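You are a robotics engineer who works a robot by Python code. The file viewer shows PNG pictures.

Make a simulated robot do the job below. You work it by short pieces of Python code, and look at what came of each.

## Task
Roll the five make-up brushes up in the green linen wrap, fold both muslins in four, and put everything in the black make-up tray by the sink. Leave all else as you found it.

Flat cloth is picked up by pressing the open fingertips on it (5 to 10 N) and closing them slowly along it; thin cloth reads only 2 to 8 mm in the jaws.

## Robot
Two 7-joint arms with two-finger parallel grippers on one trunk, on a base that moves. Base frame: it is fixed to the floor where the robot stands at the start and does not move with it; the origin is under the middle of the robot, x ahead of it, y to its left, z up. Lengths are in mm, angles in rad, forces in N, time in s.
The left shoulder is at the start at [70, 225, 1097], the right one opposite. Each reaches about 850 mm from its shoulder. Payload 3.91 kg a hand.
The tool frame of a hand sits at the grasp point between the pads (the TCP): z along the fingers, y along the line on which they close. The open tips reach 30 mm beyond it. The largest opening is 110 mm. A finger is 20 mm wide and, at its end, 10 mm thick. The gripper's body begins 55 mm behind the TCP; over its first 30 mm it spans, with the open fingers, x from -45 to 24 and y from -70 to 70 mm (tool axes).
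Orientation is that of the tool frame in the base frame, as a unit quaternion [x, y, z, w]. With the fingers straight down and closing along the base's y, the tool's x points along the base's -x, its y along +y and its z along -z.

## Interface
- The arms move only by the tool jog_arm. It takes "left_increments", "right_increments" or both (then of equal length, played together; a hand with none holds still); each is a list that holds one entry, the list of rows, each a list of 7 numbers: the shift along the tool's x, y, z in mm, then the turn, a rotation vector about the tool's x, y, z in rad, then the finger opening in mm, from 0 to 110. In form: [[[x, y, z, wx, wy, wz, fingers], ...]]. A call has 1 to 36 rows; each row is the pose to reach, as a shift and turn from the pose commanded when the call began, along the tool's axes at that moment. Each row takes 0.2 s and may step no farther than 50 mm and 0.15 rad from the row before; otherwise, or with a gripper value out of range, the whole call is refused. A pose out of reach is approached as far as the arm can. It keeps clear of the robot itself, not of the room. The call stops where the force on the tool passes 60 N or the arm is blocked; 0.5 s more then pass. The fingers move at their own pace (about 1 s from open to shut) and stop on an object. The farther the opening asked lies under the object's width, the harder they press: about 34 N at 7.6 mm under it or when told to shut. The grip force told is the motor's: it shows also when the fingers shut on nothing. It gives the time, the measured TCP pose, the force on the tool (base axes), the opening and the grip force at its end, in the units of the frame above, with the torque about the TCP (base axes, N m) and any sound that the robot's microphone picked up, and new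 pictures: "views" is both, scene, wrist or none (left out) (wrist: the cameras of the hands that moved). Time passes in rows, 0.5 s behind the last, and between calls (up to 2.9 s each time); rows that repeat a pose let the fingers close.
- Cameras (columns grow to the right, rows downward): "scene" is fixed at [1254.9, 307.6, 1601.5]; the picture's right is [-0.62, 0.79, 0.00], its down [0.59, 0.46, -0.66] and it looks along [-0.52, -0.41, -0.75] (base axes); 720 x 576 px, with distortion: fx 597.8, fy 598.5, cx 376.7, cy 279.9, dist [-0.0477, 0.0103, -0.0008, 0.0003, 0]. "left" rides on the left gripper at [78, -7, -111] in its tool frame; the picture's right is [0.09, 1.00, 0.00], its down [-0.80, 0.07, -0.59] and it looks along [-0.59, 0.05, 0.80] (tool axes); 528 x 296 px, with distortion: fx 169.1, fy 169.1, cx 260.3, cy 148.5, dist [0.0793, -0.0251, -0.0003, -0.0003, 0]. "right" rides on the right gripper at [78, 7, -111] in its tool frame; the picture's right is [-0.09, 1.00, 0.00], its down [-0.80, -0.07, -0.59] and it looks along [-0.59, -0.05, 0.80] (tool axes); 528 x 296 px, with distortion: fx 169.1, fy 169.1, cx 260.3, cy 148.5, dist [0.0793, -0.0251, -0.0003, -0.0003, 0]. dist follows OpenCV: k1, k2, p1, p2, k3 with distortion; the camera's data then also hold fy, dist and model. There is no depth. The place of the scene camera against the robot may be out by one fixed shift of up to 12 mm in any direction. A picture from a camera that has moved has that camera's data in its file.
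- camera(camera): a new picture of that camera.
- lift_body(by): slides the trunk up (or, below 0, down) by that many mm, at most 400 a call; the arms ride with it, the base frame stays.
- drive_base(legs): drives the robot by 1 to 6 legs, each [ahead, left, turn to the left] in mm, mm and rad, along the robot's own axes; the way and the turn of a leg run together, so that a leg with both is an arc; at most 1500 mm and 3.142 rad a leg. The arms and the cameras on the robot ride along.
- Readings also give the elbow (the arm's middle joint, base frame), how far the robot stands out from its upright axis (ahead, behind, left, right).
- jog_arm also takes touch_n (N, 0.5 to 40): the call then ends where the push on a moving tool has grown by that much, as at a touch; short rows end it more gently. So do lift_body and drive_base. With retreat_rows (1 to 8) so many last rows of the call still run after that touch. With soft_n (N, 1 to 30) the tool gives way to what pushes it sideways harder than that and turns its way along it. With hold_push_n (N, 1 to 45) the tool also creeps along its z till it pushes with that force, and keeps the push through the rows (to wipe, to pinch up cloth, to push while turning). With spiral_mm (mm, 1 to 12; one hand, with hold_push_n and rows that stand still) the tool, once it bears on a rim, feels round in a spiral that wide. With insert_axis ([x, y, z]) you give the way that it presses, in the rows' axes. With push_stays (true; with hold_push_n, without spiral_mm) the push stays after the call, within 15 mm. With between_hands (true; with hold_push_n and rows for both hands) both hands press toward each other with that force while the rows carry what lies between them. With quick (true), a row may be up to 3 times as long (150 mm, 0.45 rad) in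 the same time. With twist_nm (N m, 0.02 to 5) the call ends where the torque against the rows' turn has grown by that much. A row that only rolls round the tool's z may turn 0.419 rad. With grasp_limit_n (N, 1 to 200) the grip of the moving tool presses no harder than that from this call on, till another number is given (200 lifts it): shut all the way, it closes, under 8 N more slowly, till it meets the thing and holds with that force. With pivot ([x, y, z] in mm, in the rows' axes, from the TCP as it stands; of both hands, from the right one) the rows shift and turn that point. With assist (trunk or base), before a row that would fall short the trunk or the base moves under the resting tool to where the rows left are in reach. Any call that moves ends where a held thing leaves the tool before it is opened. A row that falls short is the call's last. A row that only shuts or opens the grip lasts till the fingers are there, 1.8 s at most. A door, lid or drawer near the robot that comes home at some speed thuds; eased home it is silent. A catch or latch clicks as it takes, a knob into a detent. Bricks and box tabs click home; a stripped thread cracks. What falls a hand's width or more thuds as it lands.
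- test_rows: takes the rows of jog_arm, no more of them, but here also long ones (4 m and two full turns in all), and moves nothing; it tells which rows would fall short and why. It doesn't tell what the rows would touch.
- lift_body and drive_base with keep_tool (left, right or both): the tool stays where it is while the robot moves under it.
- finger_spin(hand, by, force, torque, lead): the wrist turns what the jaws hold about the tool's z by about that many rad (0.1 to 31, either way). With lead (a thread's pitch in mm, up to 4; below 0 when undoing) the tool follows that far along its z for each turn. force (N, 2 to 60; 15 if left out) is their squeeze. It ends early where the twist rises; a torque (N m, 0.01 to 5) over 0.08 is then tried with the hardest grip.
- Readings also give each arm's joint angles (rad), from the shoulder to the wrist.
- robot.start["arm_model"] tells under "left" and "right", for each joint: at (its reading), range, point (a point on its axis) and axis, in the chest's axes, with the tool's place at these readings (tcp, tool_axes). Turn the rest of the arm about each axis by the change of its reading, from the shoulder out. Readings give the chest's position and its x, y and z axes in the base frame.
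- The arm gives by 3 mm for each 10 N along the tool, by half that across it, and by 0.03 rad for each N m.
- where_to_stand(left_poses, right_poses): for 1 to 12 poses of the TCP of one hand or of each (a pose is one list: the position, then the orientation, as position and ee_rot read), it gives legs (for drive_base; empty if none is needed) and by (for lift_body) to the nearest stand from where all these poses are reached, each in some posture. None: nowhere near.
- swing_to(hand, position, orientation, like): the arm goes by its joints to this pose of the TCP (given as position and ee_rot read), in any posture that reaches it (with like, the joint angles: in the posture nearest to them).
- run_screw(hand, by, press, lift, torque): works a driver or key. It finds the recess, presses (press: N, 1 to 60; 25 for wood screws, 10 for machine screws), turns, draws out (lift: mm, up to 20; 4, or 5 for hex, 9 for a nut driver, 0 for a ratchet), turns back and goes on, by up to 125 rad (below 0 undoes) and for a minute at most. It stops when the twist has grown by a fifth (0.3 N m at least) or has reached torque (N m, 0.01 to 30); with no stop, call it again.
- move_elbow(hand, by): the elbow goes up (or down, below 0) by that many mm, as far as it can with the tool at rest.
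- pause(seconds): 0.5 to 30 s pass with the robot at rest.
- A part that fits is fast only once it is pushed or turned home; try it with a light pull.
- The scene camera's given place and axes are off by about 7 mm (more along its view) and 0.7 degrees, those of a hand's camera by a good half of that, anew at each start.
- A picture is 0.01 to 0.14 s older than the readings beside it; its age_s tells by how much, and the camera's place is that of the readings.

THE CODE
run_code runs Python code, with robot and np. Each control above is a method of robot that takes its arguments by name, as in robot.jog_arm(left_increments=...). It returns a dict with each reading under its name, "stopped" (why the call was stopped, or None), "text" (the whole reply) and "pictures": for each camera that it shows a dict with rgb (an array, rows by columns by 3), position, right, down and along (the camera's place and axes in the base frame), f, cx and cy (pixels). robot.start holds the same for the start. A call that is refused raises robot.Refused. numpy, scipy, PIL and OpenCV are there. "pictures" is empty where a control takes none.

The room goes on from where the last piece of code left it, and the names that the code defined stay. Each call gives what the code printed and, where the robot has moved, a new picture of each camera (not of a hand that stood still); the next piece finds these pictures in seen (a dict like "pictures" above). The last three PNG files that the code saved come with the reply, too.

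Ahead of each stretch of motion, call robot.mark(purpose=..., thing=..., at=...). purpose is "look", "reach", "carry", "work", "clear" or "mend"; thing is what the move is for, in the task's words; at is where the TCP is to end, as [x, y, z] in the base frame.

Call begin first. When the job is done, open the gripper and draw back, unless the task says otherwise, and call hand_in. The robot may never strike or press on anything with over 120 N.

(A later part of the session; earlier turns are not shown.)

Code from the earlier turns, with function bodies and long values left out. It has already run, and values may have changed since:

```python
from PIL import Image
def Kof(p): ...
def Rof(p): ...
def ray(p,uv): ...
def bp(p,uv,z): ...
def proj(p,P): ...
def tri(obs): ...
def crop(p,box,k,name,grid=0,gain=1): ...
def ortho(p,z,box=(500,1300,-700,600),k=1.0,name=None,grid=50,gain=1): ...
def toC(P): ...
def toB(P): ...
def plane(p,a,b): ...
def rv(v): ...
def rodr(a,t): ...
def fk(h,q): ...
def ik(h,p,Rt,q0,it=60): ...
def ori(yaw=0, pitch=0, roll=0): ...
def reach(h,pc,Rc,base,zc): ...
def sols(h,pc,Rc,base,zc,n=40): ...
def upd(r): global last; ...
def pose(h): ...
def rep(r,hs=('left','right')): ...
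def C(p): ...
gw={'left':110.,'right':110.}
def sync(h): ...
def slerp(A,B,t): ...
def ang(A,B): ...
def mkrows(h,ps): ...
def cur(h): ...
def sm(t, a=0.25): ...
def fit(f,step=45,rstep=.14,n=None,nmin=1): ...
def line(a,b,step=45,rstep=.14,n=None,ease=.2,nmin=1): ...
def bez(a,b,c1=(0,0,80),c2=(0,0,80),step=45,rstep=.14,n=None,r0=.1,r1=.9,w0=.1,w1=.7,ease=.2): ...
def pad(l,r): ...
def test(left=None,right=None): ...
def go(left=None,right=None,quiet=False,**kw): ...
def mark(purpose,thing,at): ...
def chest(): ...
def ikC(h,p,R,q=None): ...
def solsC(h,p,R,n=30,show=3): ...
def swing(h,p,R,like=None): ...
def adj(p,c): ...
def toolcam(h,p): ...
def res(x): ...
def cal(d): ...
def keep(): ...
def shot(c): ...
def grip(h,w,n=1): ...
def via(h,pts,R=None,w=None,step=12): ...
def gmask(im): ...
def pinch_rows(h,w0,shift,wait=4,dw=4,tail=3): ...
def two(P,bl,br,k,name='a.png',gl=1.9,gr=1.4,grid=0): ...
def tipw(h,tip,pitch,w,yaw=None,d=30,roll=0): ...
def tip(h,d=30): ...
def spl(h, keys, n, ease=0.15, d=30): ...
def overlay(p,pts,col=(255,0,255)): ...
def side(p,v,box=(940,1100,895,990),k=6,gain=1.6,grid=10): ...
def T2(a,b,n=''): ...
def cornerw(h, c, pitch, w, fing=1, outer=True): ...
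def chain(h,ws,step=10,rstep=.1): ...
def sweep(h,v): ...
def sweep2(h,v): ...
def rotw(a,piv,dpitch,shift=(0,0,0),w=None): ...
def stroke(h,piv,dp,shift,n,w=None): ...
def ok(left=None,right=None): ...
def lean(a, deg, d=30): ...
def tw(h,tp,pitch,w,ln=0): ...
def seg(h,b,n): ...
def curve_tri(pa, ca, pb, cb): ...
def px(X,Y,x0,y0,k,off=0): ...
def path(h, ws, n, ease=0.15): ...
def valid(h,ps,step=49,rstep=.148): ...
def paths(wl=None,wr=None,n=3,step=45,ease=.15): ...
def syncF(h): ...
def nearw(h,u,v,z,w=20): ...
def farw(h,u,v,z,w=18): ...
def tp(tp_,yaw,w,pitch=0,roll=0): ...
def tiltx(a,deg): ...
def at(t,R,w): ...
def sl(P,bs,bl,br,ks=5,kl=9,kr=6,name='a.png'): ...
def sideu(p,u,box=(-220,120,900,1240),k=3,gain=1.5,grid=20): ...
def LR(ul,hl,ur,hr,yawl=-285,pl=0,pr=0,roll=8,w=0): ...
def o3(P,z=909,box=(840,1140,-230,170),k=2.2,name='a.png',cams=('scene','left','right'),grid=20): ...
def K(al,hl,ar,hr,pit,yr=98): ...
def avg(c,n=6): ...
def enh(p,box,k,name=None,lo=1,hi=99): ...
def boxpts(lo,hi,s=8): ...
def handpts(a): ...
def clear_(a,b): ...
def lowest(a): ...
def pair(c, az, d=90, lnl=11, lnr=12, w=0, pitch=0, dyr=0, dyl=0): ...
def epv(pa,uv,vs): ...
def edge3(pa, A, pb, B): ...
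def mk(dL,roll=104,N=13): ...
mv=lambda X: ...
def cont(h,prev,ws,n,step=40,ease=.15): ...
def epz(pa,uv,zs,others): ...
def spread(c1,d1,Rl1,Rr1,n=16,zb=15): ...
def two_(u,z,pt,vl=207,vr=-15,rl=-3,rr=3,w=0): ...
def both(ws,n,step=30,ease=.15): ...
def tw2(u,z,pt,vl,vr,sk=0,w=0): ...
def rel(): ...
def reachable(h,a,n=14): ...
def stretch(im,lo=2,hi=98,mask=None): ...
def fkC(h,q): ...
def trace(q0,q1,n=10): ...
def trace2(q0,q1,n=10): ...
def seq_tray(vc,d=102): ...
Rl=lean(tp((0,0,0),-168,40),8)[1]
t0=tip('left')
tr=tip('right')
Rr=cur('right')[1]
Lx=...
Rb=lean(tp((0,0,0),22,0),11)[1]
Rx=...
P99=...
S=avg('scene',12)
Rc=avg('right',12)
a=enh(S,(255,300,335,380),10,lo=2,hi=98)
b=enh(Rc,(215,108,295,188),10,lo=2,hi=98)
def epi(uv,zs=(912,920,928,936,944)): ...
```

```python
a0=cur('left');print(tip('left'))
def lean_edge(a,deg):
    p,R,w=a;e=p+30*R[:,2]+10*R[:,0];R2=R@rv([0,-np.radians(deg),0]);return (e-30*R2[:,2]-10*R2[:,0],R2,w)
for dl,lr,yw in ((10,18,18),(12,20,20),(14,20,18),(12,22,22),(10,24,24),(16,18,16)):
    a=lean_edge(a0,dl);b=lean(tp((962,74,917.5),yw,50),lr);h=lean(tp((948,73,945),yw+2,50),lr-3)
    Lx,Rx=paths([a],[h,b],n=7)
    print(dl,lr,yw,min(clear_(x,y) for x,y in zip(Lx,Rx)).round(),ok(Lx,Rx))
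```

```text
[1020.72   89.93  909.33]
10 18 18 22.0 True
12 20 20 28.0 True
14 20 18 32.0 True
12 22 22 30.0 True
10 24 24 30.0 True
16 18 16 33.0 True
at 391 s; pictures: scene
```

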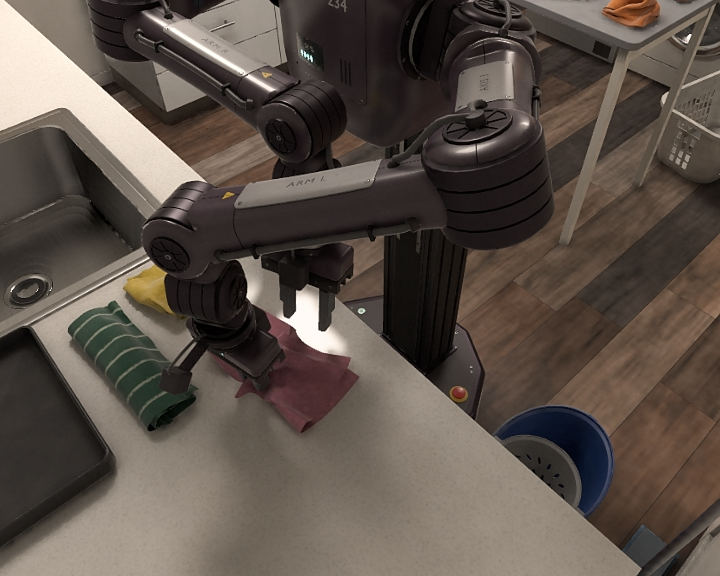

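```python
e1=np.array([.978,.208,0])
a=lean_edge(a0,10);a=(a[0]+e1*7+[0,0,4.0],a[1],14)
am=lean_edge(a0,3);am=(am[0]+[0,0,4.0],am[1],14)
b=lean(tp((962,74,918),19,50),19);h=lean(tp((950,73,945),21,50),16)
Lx,Rx=paths([am,a],[h,b],n=8)
print(min(clear_(x,y) for x,y in zip(Lx,Rx)).round())
if ok(Lx,Rx):
    mark('reach','pink muslin, ridge at the hem',b[0])
    r=go(Lx,Rx)
    P100={c:avg(c,6) for c in ('scene','left','right')}
    sl(P100,(170,270,390,450),None,None,ks=4,name='a.png')
    sl(P100,None,(190,60,340,170),(180,70,340,190),kl=5,kr=5,name='b.png')
```

```text
27.0
t 392.1 stopped stopped in row 3 (left hand): the held thing left the tool; the commanded pose is now the measured one
  left [1025.7   91.5  942.8] z [-0.17 -0.04 -0.98] x [ 0.96  0.21 -0.17] F [0.  0.3 1.1] w 13.7 gf 1.6 q [ 1.82  0.72 -2.05  1.74 -1.28  0.29 -0.37]
  right [930.4  71.7 972.8] z [ 0.21  0.09 -0.97] x [-0.9  -0.36 -0.23] F [1.2 0.9 1.2] w 49.5 gf 0.1 q [ 1.67 -0.3  -1.71  1.52 -1.37 -0.13  3.  ]
at 392 s; pictures: scene, right, a.png, b.png
```

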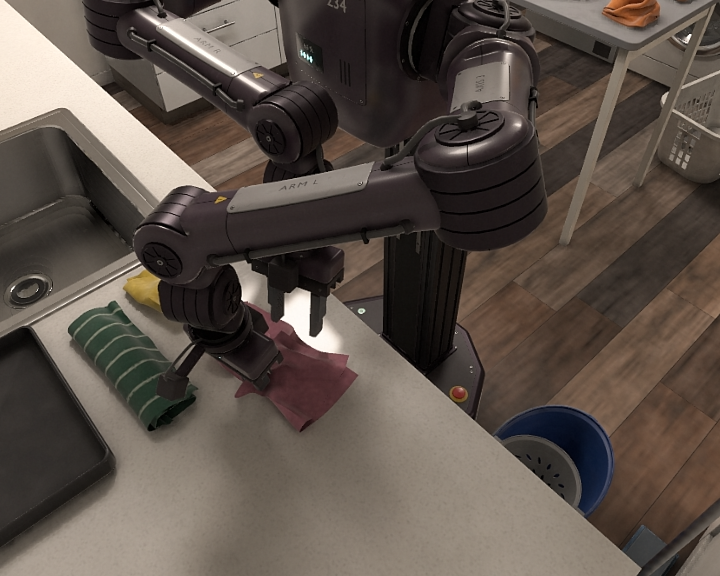

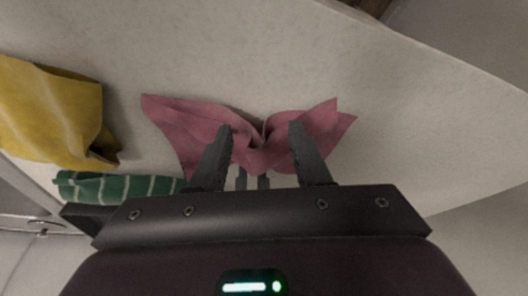

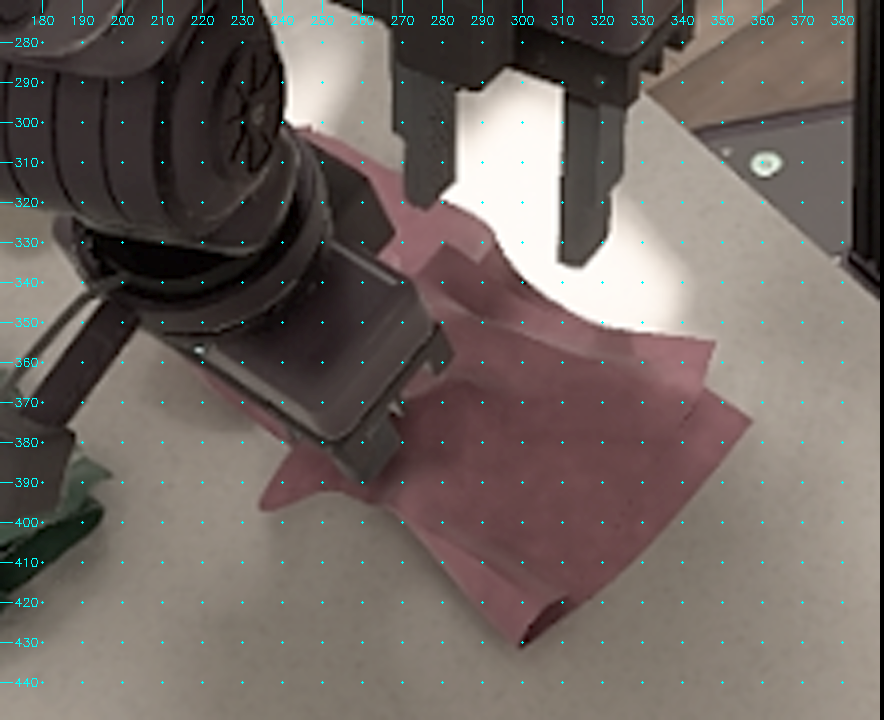

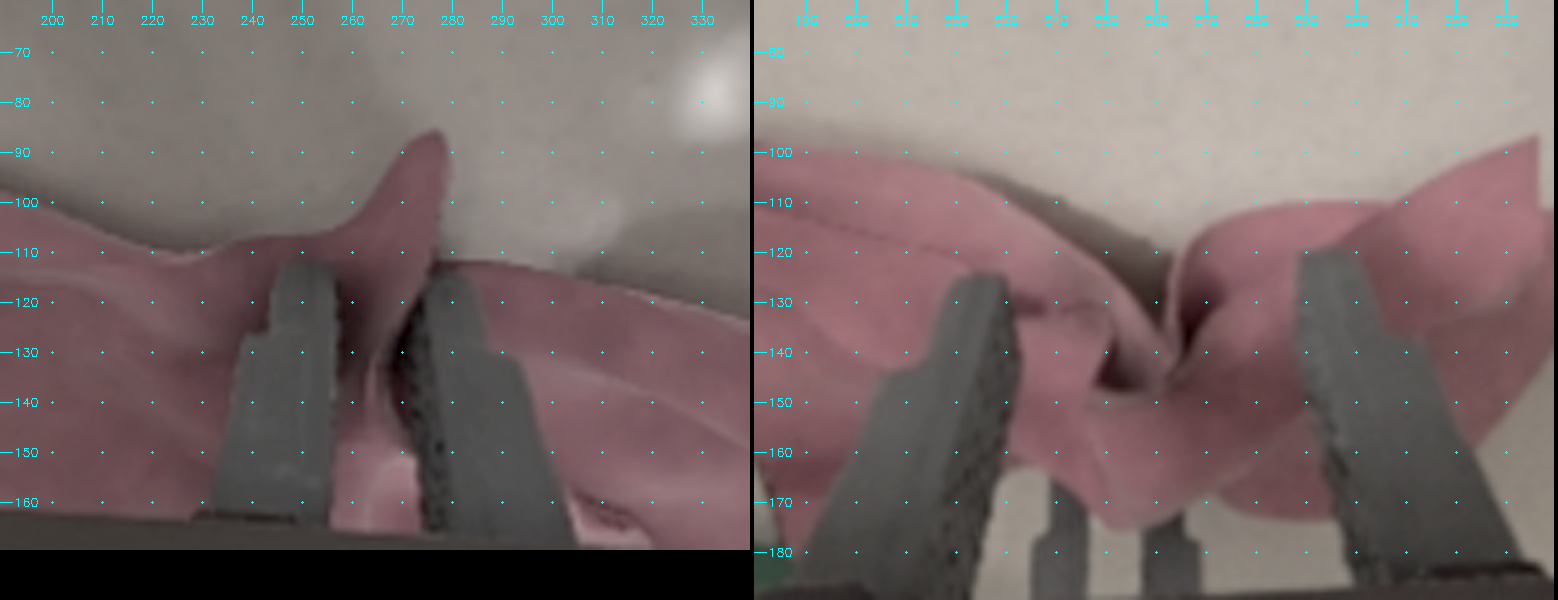

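```python
gw['left']=14;gw['right']=50
h=lean(tp((953,74,940),20,50),17)
Lx,Rx=paths([a],[h,b],n=6)
print(min(clear_(x,y) for x,y in zip(Lx,Rx)).round())
if ok(Lx,Rx):
    r=go(Lx,Rx)
    P100={c:avg(c,6) for c in ('scene','left','right')}
    sl(P100,(170,270,390,450),None,None,ks=4,name='a.png')
    sl(P100,None,(190,60,340,170),(180,70,340,190),kl=5,kr=5,name='b.png')
```

```text
28.0
t 393.6 stopped None
  left [1037.    93.   944.1] z [-0.3  -0.07 -0.95] x [ 0.93  0.2  -0.3 ] F [-0.9  0.9 -0.1] w 13.5 gf 0.6 q [ 1.83  0.62 -2.14  1.57 -1.3   0.49 -0.47]
  right [952.9  70.  946.2] z [ 0.3   0.11 -0.95] x [-0.89 -0.31 -0.32] F [-0.4  0.1  0. ] w 49.5 gf 0.0 q [ 1.61 -0.29 -1.77  1.5  -1.32 -0.28  3.02]
at 394 s; pictures: scene, right, left, a.png, b.png
```

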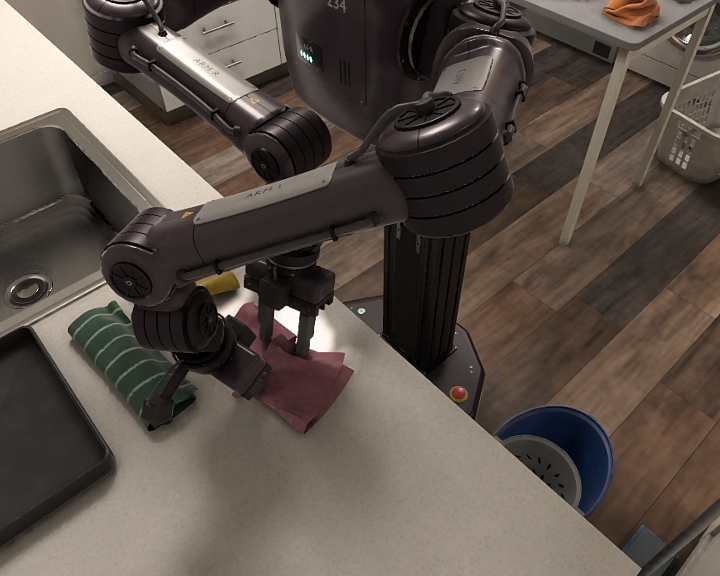

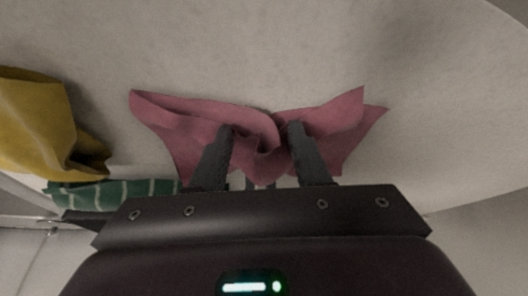

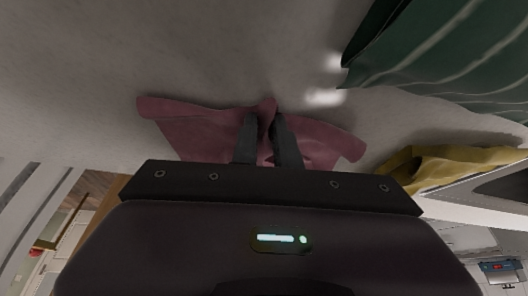

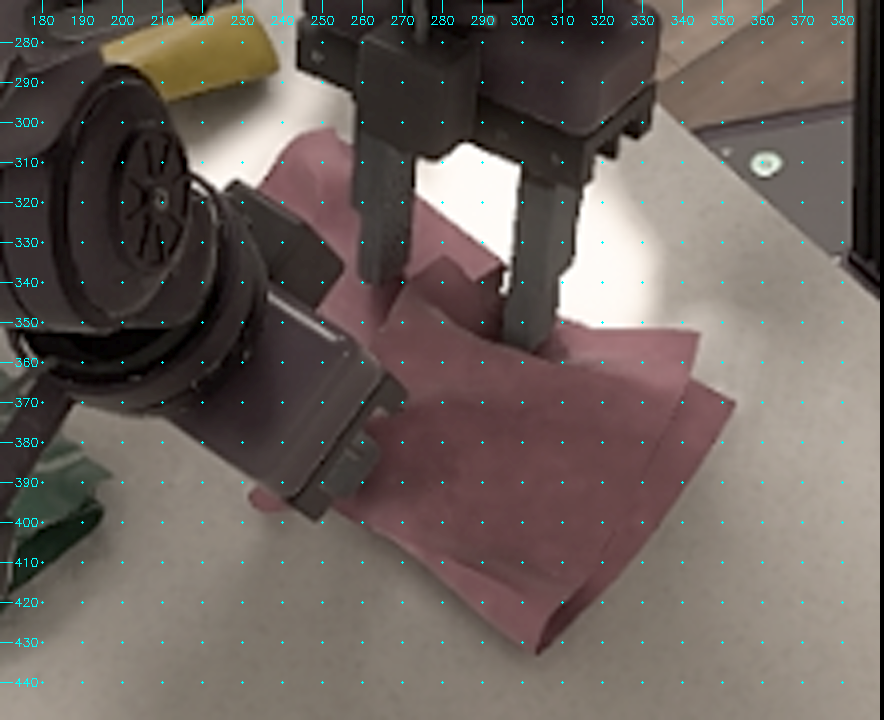

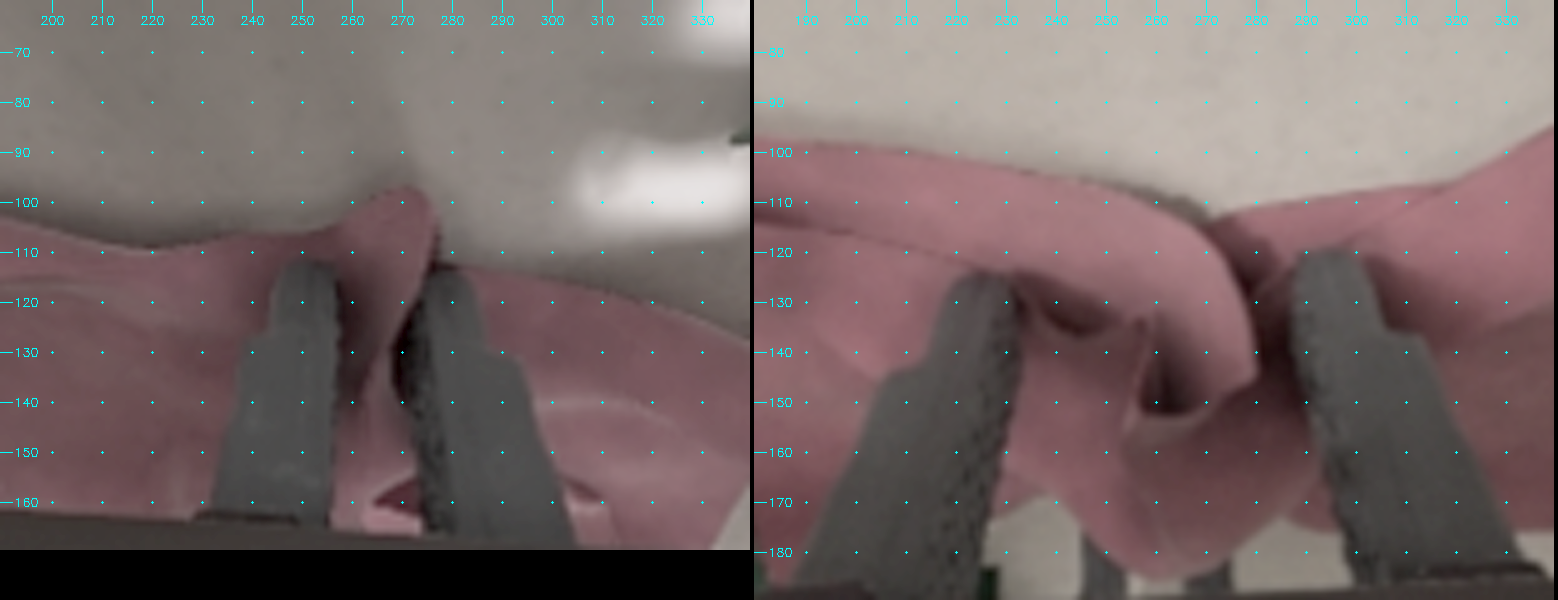

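```python
pl_,Rl_,_=cur('left');pr_,Rr_,_=cur('right');y=Rr_[:,1];print(y)
n=5
Rx=[(pr_+y*5*i/n-[0,0,1.5*min(1,i/2)],Rr_,50*(1-i/n)) for i in range(1,n+1)];Rx+=[Rx[-1]]*2
Lx=[(pl_,Rl_,14)]*2+[(pl_,Rl_,0)]*5
mark('work','pink muslin, grip its middle line',Rx[-1][0])
if ok(Lx,Rx):
    r=go(Lx,Rx,grasp_limit_n=20)
    P101={c:avg(c,4) for c in ('scene','left','right')}
    sl(P101,(170,270,390,450),None,None,ks=4,name='a.png')
    sl(P101,None,(190,60,340,170),(180,70,340,190),kl=5,kr=5,name='b.png')
```

```text
[-0.33  0.95 -0.  ]
t 396.4 stopped None
  left [1037.2   93.   944.8] z [-0.3  -0.06 -0.95] x [ 0.93  0.2  -0.3 ] F [-0.2  1.1 -0.1] w 2.3 gf 20.2 q [ 1.83  0.62 -2.13  1.57 -1.3   0.49 -0.47]
  right [951.7  75.5 945.3] z [ 0.31  0.11 -0.95] x [-0.89 -0.31 -0.32] F [ 1.  -0.7  0.2] w 3.1 gf 20.7 q [ 1.61 -0.31 -1.77  1.47 -1.32 -0.27  3.02]
at 396 s; pictures: scene, right, left, a.png, b.png
```

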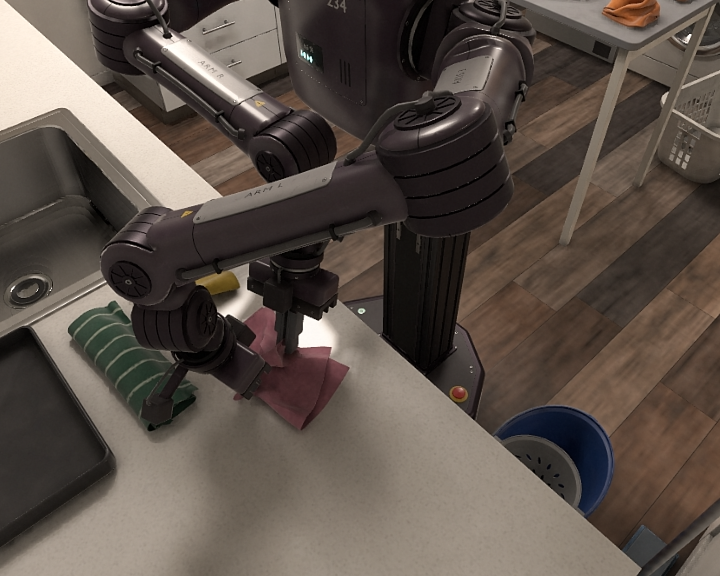

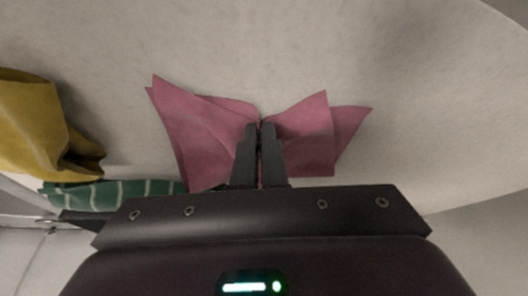

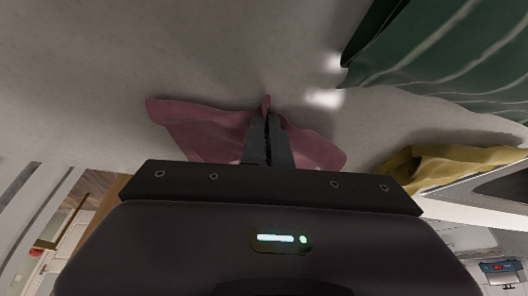

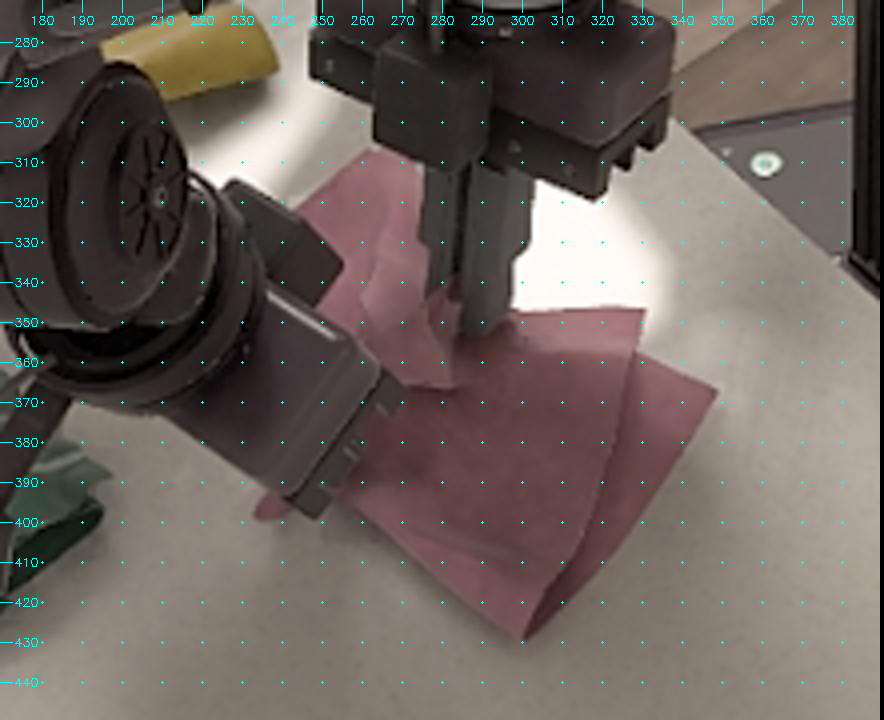

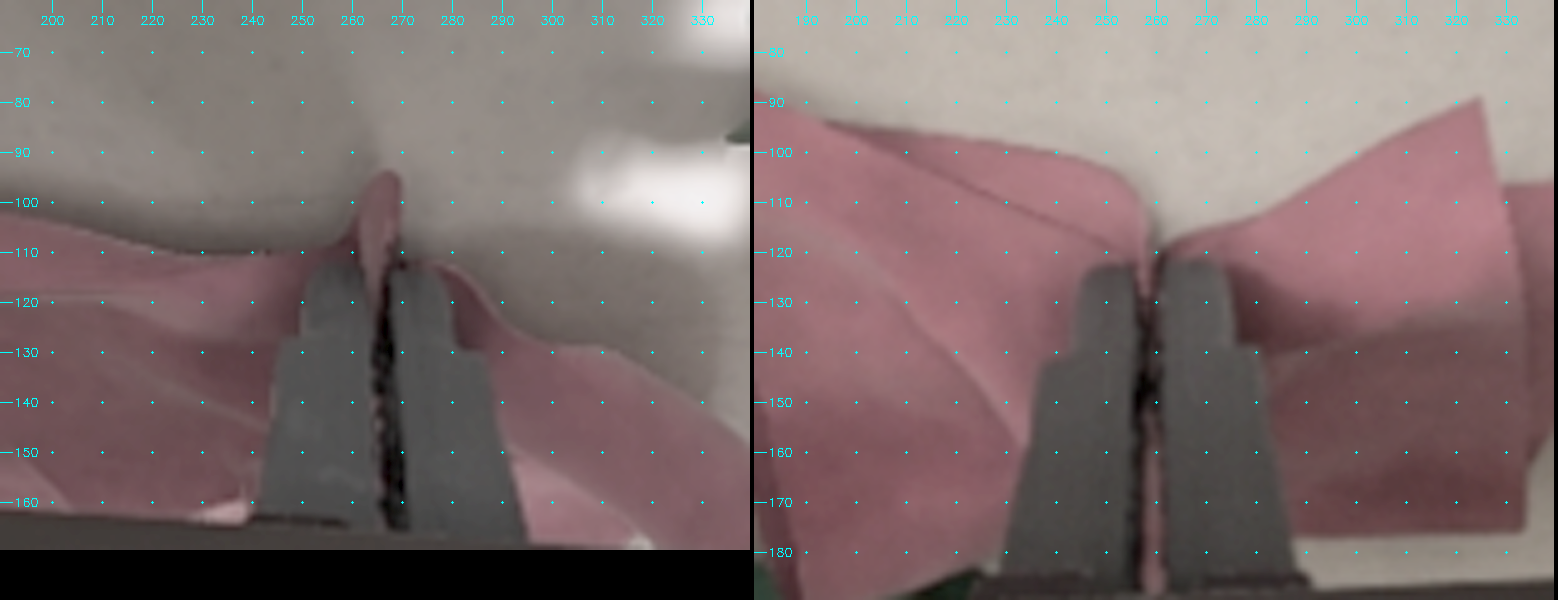

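```python
tl,tr=tip('left'),tip('right');print(tl,tr,np.linalg.norm(tl-tr),np.degrees(np.arctan2(*(tl-tr)[1::-1])))
keys=[pair((994,84,950),13,76,17,18,0,0,8,1),pair((998,78,1010),28,82,16,16,0,2,6,0),pair((1008,66,1060),58,82,15,15,0,6,4,0),pair((1025,52,1078),90,82,15,15,0,12,2,0)]
Lx,Rx=paths([k[0] for k in keys],[k[1] for k in keys],n=16,step=25,ease=.2)
print(len(Lx),[round(clear_(a,b)) for a,b in zip(Lx,Rx)],[round(np.linalg.norm(a[0]+30*a[1][:,2]-b[0]-30*b[1][:,2])) for a,b in zip(Lx,Rx)])
if ok(Lx,Rx):
    mark('work','pink muslin, second fold',Lx[-1][0])
    r=go(Lx,Rx)
    P102={c:avg(c,4) for c in ('scene','left','right')}
    sl(P102,(150,220,370,430),None,None,ks=4,name='a.png')
    sl(P102,None,(170,10,360,170),(170,10,360,190),kl=4,kr=4,name='b.png')
```

```text
[1027.93   91.47  915.03] [960.37  78.73 916.5 ] 68.76600545155569 10.678665128282468
23 [30, 31, 33, 34, 35, 36, 36, 37, 37, 37, 37, 37, 36, 35, 35, 34, 34, 34, 34, 34, 34, 34, 34] [69, 70, 72, 75, 76, 78, 79, 80, 81, 82, 83, 83, 83, 83, 83, 83, 83, 83, 82, 82, 82, 82, 82]
t 401.5 stopped None
  left [1018.7  100.6 1105.9] z [ 0.2  -0.26 -0.94] x [ 0.06  0.96 -0.26] F [-0.  -0.4 -0.5] w 2.3 gf 20.3 q [ 2.27  1.13 -2.01  2.14 -1.24  0.32  1.03]
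  right [1019.4    3.5 1106.4] z [ 0.19  0.26 -0.95] x [ 0.09 -0.96 -0.25] F [-0.8  0.1 -0.3] w 3.0 gf 21.3 q [ 2.08  0.1  -1.77  1.7  -1.09  0.26  1.63]
at 402 s; pictures: scene, right, left, a.png, b.png
```

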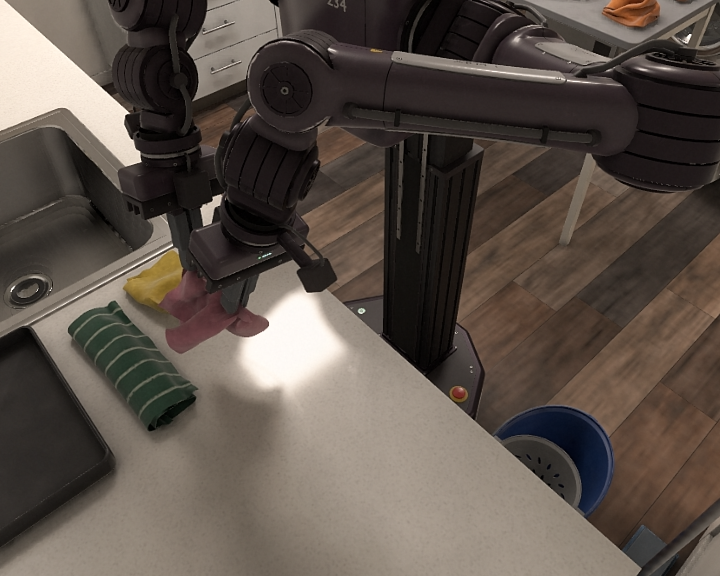

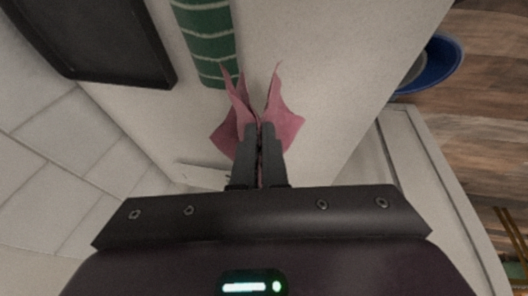

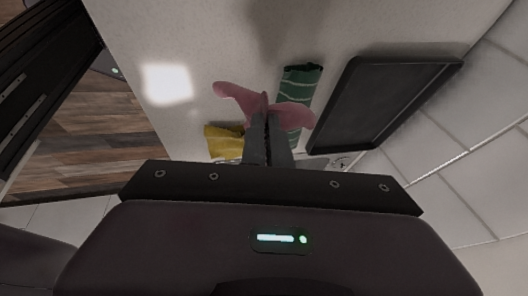

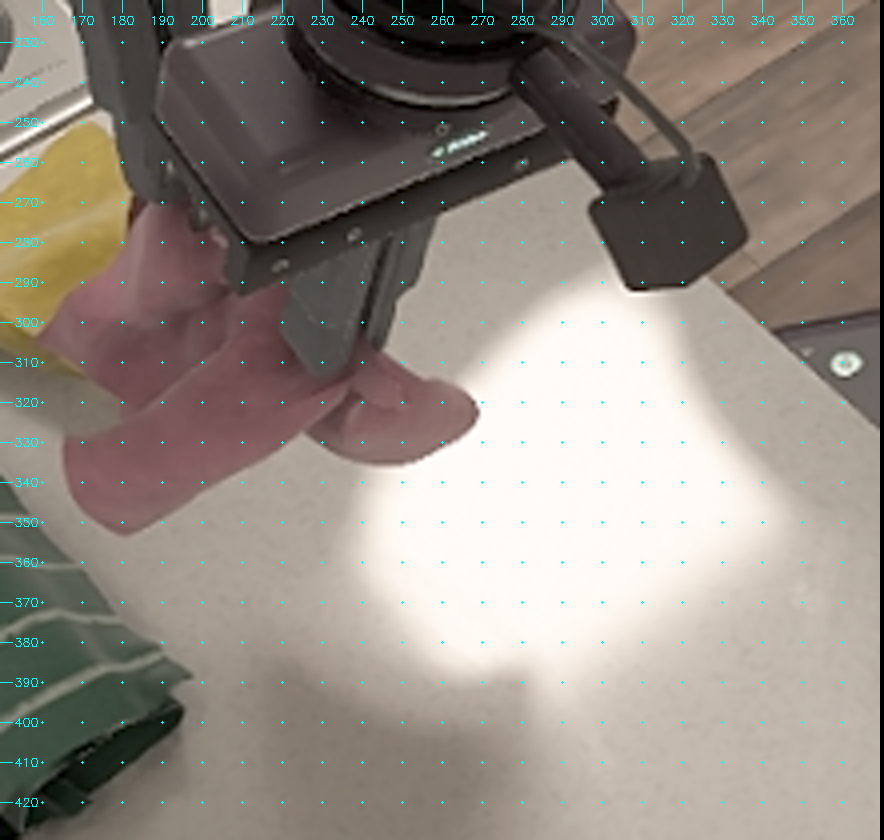

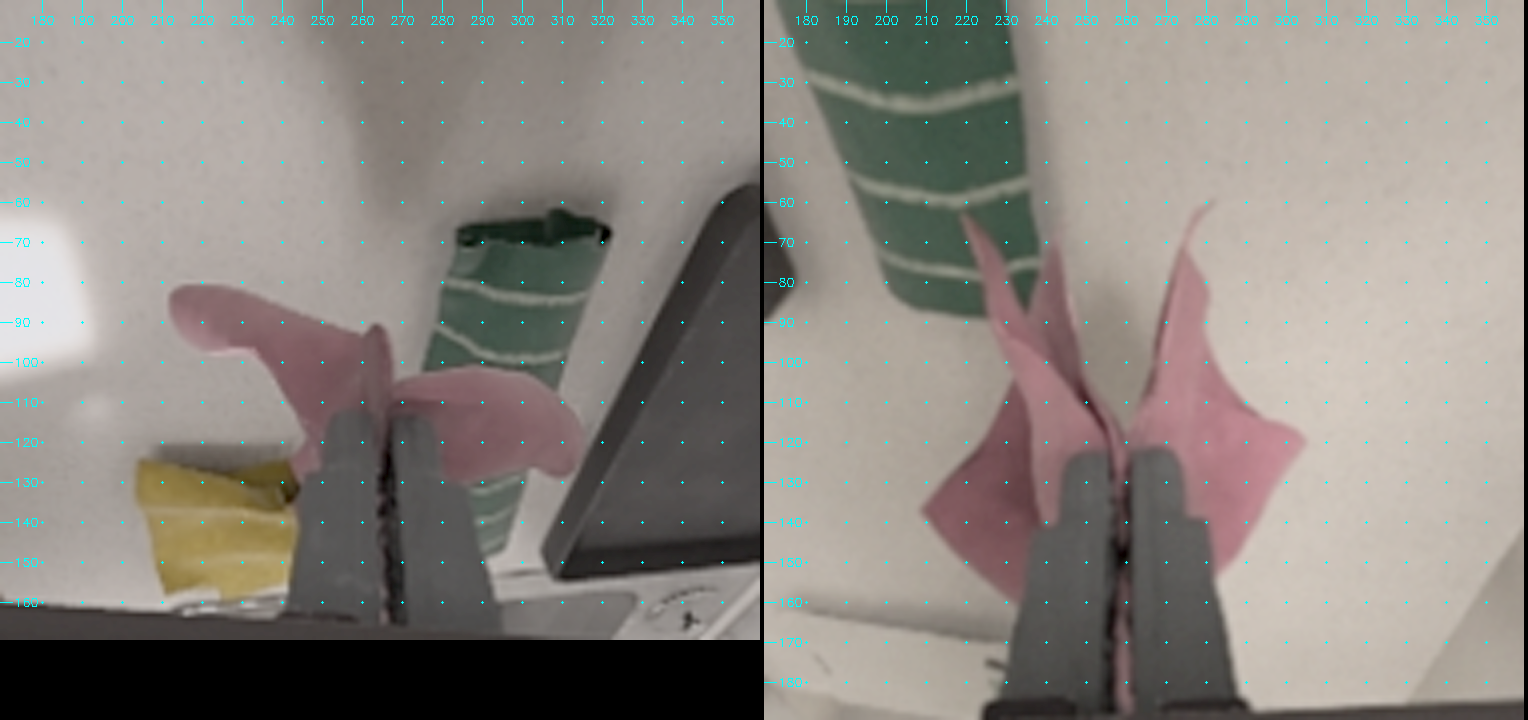

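```python
keys=[pair((1120,32,1092),90,85,15,15,0,30,2,0),pair((1230,12,1090),90,87,15,15,0,50,2,0),pair((1330,4,1065),90,87,15,15,0,62,2,0)]
Lx,Rx=paths([k[0] for k in keys],[k[1] for k in keys],n=14,step=35,ease=.2)
fut=[pair((1375,4,1020),90,87,15,15,0,62,2,0),pair((1350,4,975),90,87,15,15,0,54,2,0),pair((1325,4,940),90,87,15,15,0,44,2,0)]
print(len(Lx),[round(clear_(a,b)) for a,b in zip(Lx,Rx)],[lowest(k[0]) for k in fut])
if ok(Lx+[k[0] for k in fut],Rx+[k[1] for k in fut]):
    mark('carry','pink muslin to the tray',Lx[-1][0])
    r=go(Lx,Rx)
    P103={c:avg(c,4) for c in ('scene','left','right')}
    Image.fromarray(np.vstack([np.array(Image.fromarray((255*(P103[c]['rgb']/255.)**(1/1.4)).astype(np.uint8)).resize((1320,740),Image.LANCZOS)) for c in ('left','right')])).save('b.png')
```

```text
14 [35, 35, 36, 37, 37, 38, 39, 39, 39, 39, 39, 39, 39, 39] [array([1275.,   93.,  994.]), array([1247.,   93.,  963.]), array([1222.,   93.,  946.])]
t 405.1 stopped None
  left [1304.4   53.1 1078.9] z [ 0.85 -0.27 -0.45] x [ 0.24  0.96 -0.12] F [-0.4 -1.6  2.9] w 2.3 gf 19.9 q [ 1.83  0.74 -2.11  1.55 -0.22 -0.33  0.55]
  right [1304.8  -46.5 1080.1] z [ 0.85  0.26 -0.46] x [ 0.25 -0.96 -0.09] F [ 1.3  1.4 -0.6] w 3.0 gf 21.1 q [ 1.86  0.07 -2.16  1.24 -0.45 -0.43  1.01]
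at 405 s; pictures: scene, right, left, b.png
```

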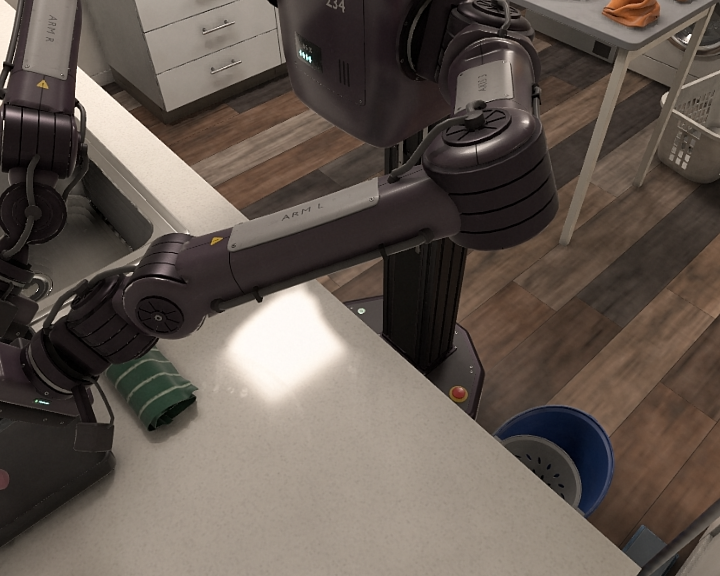

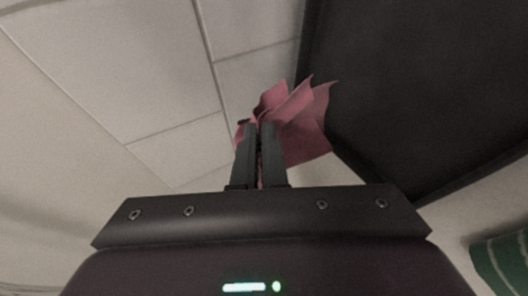

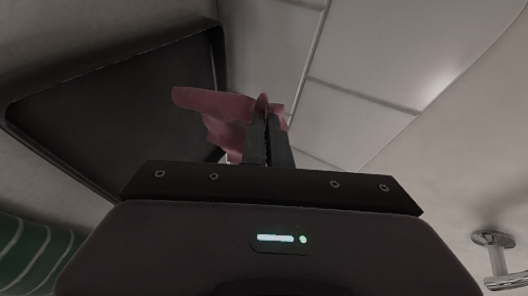

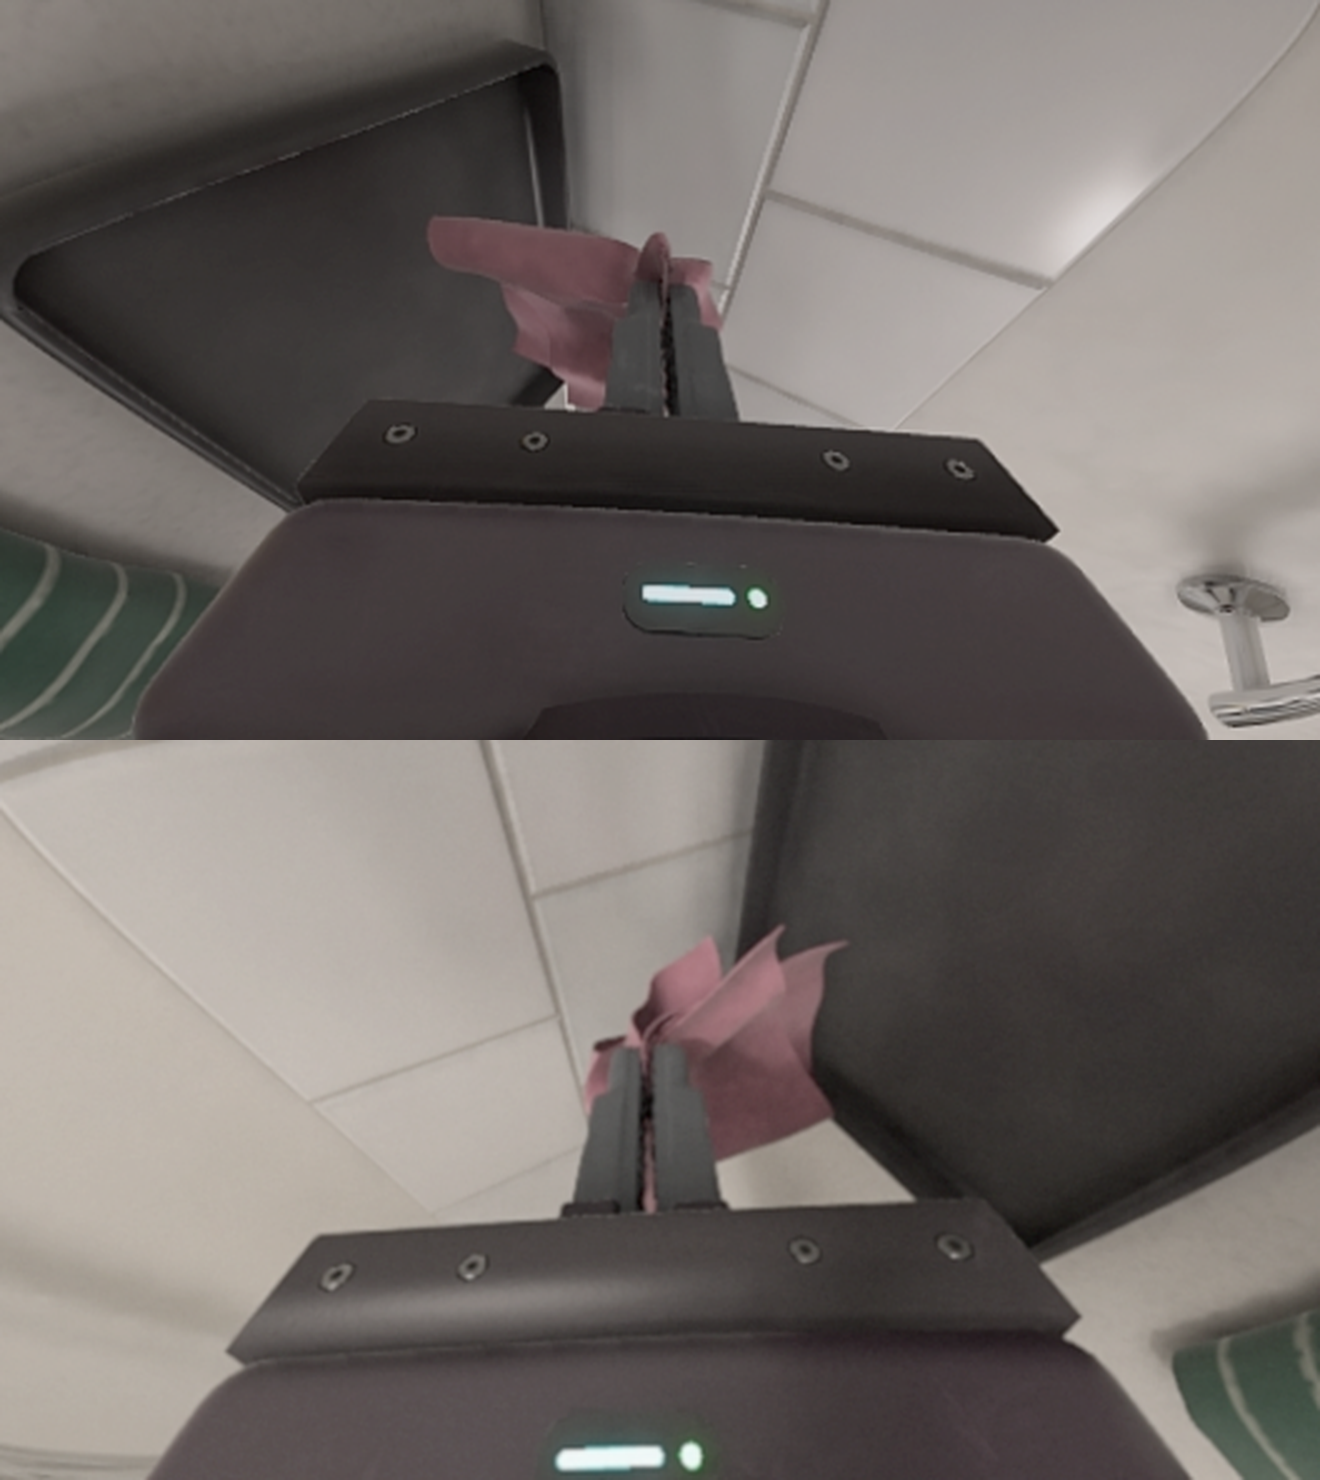

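```python
sl(P103,None,(160,70,300,175),(220,65,350,180),kl=6,kr=6,name='a.png')
Lc,Rc,S=P103['left'],P103['right'],P103['scene']
print('tube end',tri([(Lc,(174,87)),(Rc,(333,150))]), tri([(Lc,(174,95)),(Rc,(333,150)),(S,(5,480))]))
for nm,uv in (('c1',(339,81)),('c2',(313,75)),('c3',(284,79)),('far tube',(240,122))):
    print(nm,[(np.array(bp(Rc,uv,z)).reshape(-1)[:3].round().tolist(),np.round(proj(Lc,np.array(bp(Rc,uv,z)).reshape(-1)[:3])[0]).tolist()) for z in (960,975,990,1005,1020,1035)])
o3(P103,933,box=(1180,1480,-230,120),k=2.2,name='b.png')
```

```text
tube end (array([1320.71,   45.64,  962.  ]), [array([-4.1,  0.9]), array([-2.9, -0.9])]) (array([1316.75,   39.97,  965.57]), [array([-2.5,  0.9]), array([-1.7, -0.4]), array([-0.4,  0.4])])
c1 [([1345.0, -45.0, 960.0], [202.0, 133.0]), ([1334.0, -55.0, 975.0], [206.0, 146.0]), ([1323.0, -65.0, 990.0], [210.0, 159.0]), ([1313.0, -75.0, 1005.0], [215.0, 173.0]), ([1302.0, -86.0, 1020.0], [219.0, 186.0]), ([1291.0, -96.0, 1035.0], [223.0, 200.0])]
c2 [([1384.0, -34.0, 960.0], [217.0, 114.0]), ([1369.0, -45.0, 975.0], [220.0, 128.0]), ([1355.0, -57.0, 990.0], [223.0, 143.0]), ([1340.0, -68.0, 1005.0], [225.0, 157.0]), ([1325.0, -79.0, 1020.0], [228.0, 172.0]), ([1310.0, -91.0, 1035.0], [231.0, 188.0])]
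c3 [([1444.0, -1.0, 960.0], [237.0, 79.0]), ([1423.0, -15.0, 975.0], [238.0, 96.0]), ([1403.0, -30.0, 990.0], [239.0, 113.0]), ([1382.0, -45.0, 1005.0], [240.0, 131.0]), ([1362.0, -59.0, 1020.0], [241.0, 149.0]), ([1341.0, -74.0, 1035.0], [242.0, 167.0])]
far tube [([1715.0, 306.0, 960.0], [312.0, -62.0]), ([1668.0, 261.0, 975.0], [335.0, -147.0]), ([1621.0, 216.0, 990.0], [336.0, -141.0]), ([1574.0, 172.0, 1005.0], [326.0, -95.0]), ([1526.0, 127.0, 1020.0], [314.0, -36.0]), ([1479.0, 82.0, 1035.0], [301.0, 23.0])]
at 405 s; pictures: a.png, b.png
```

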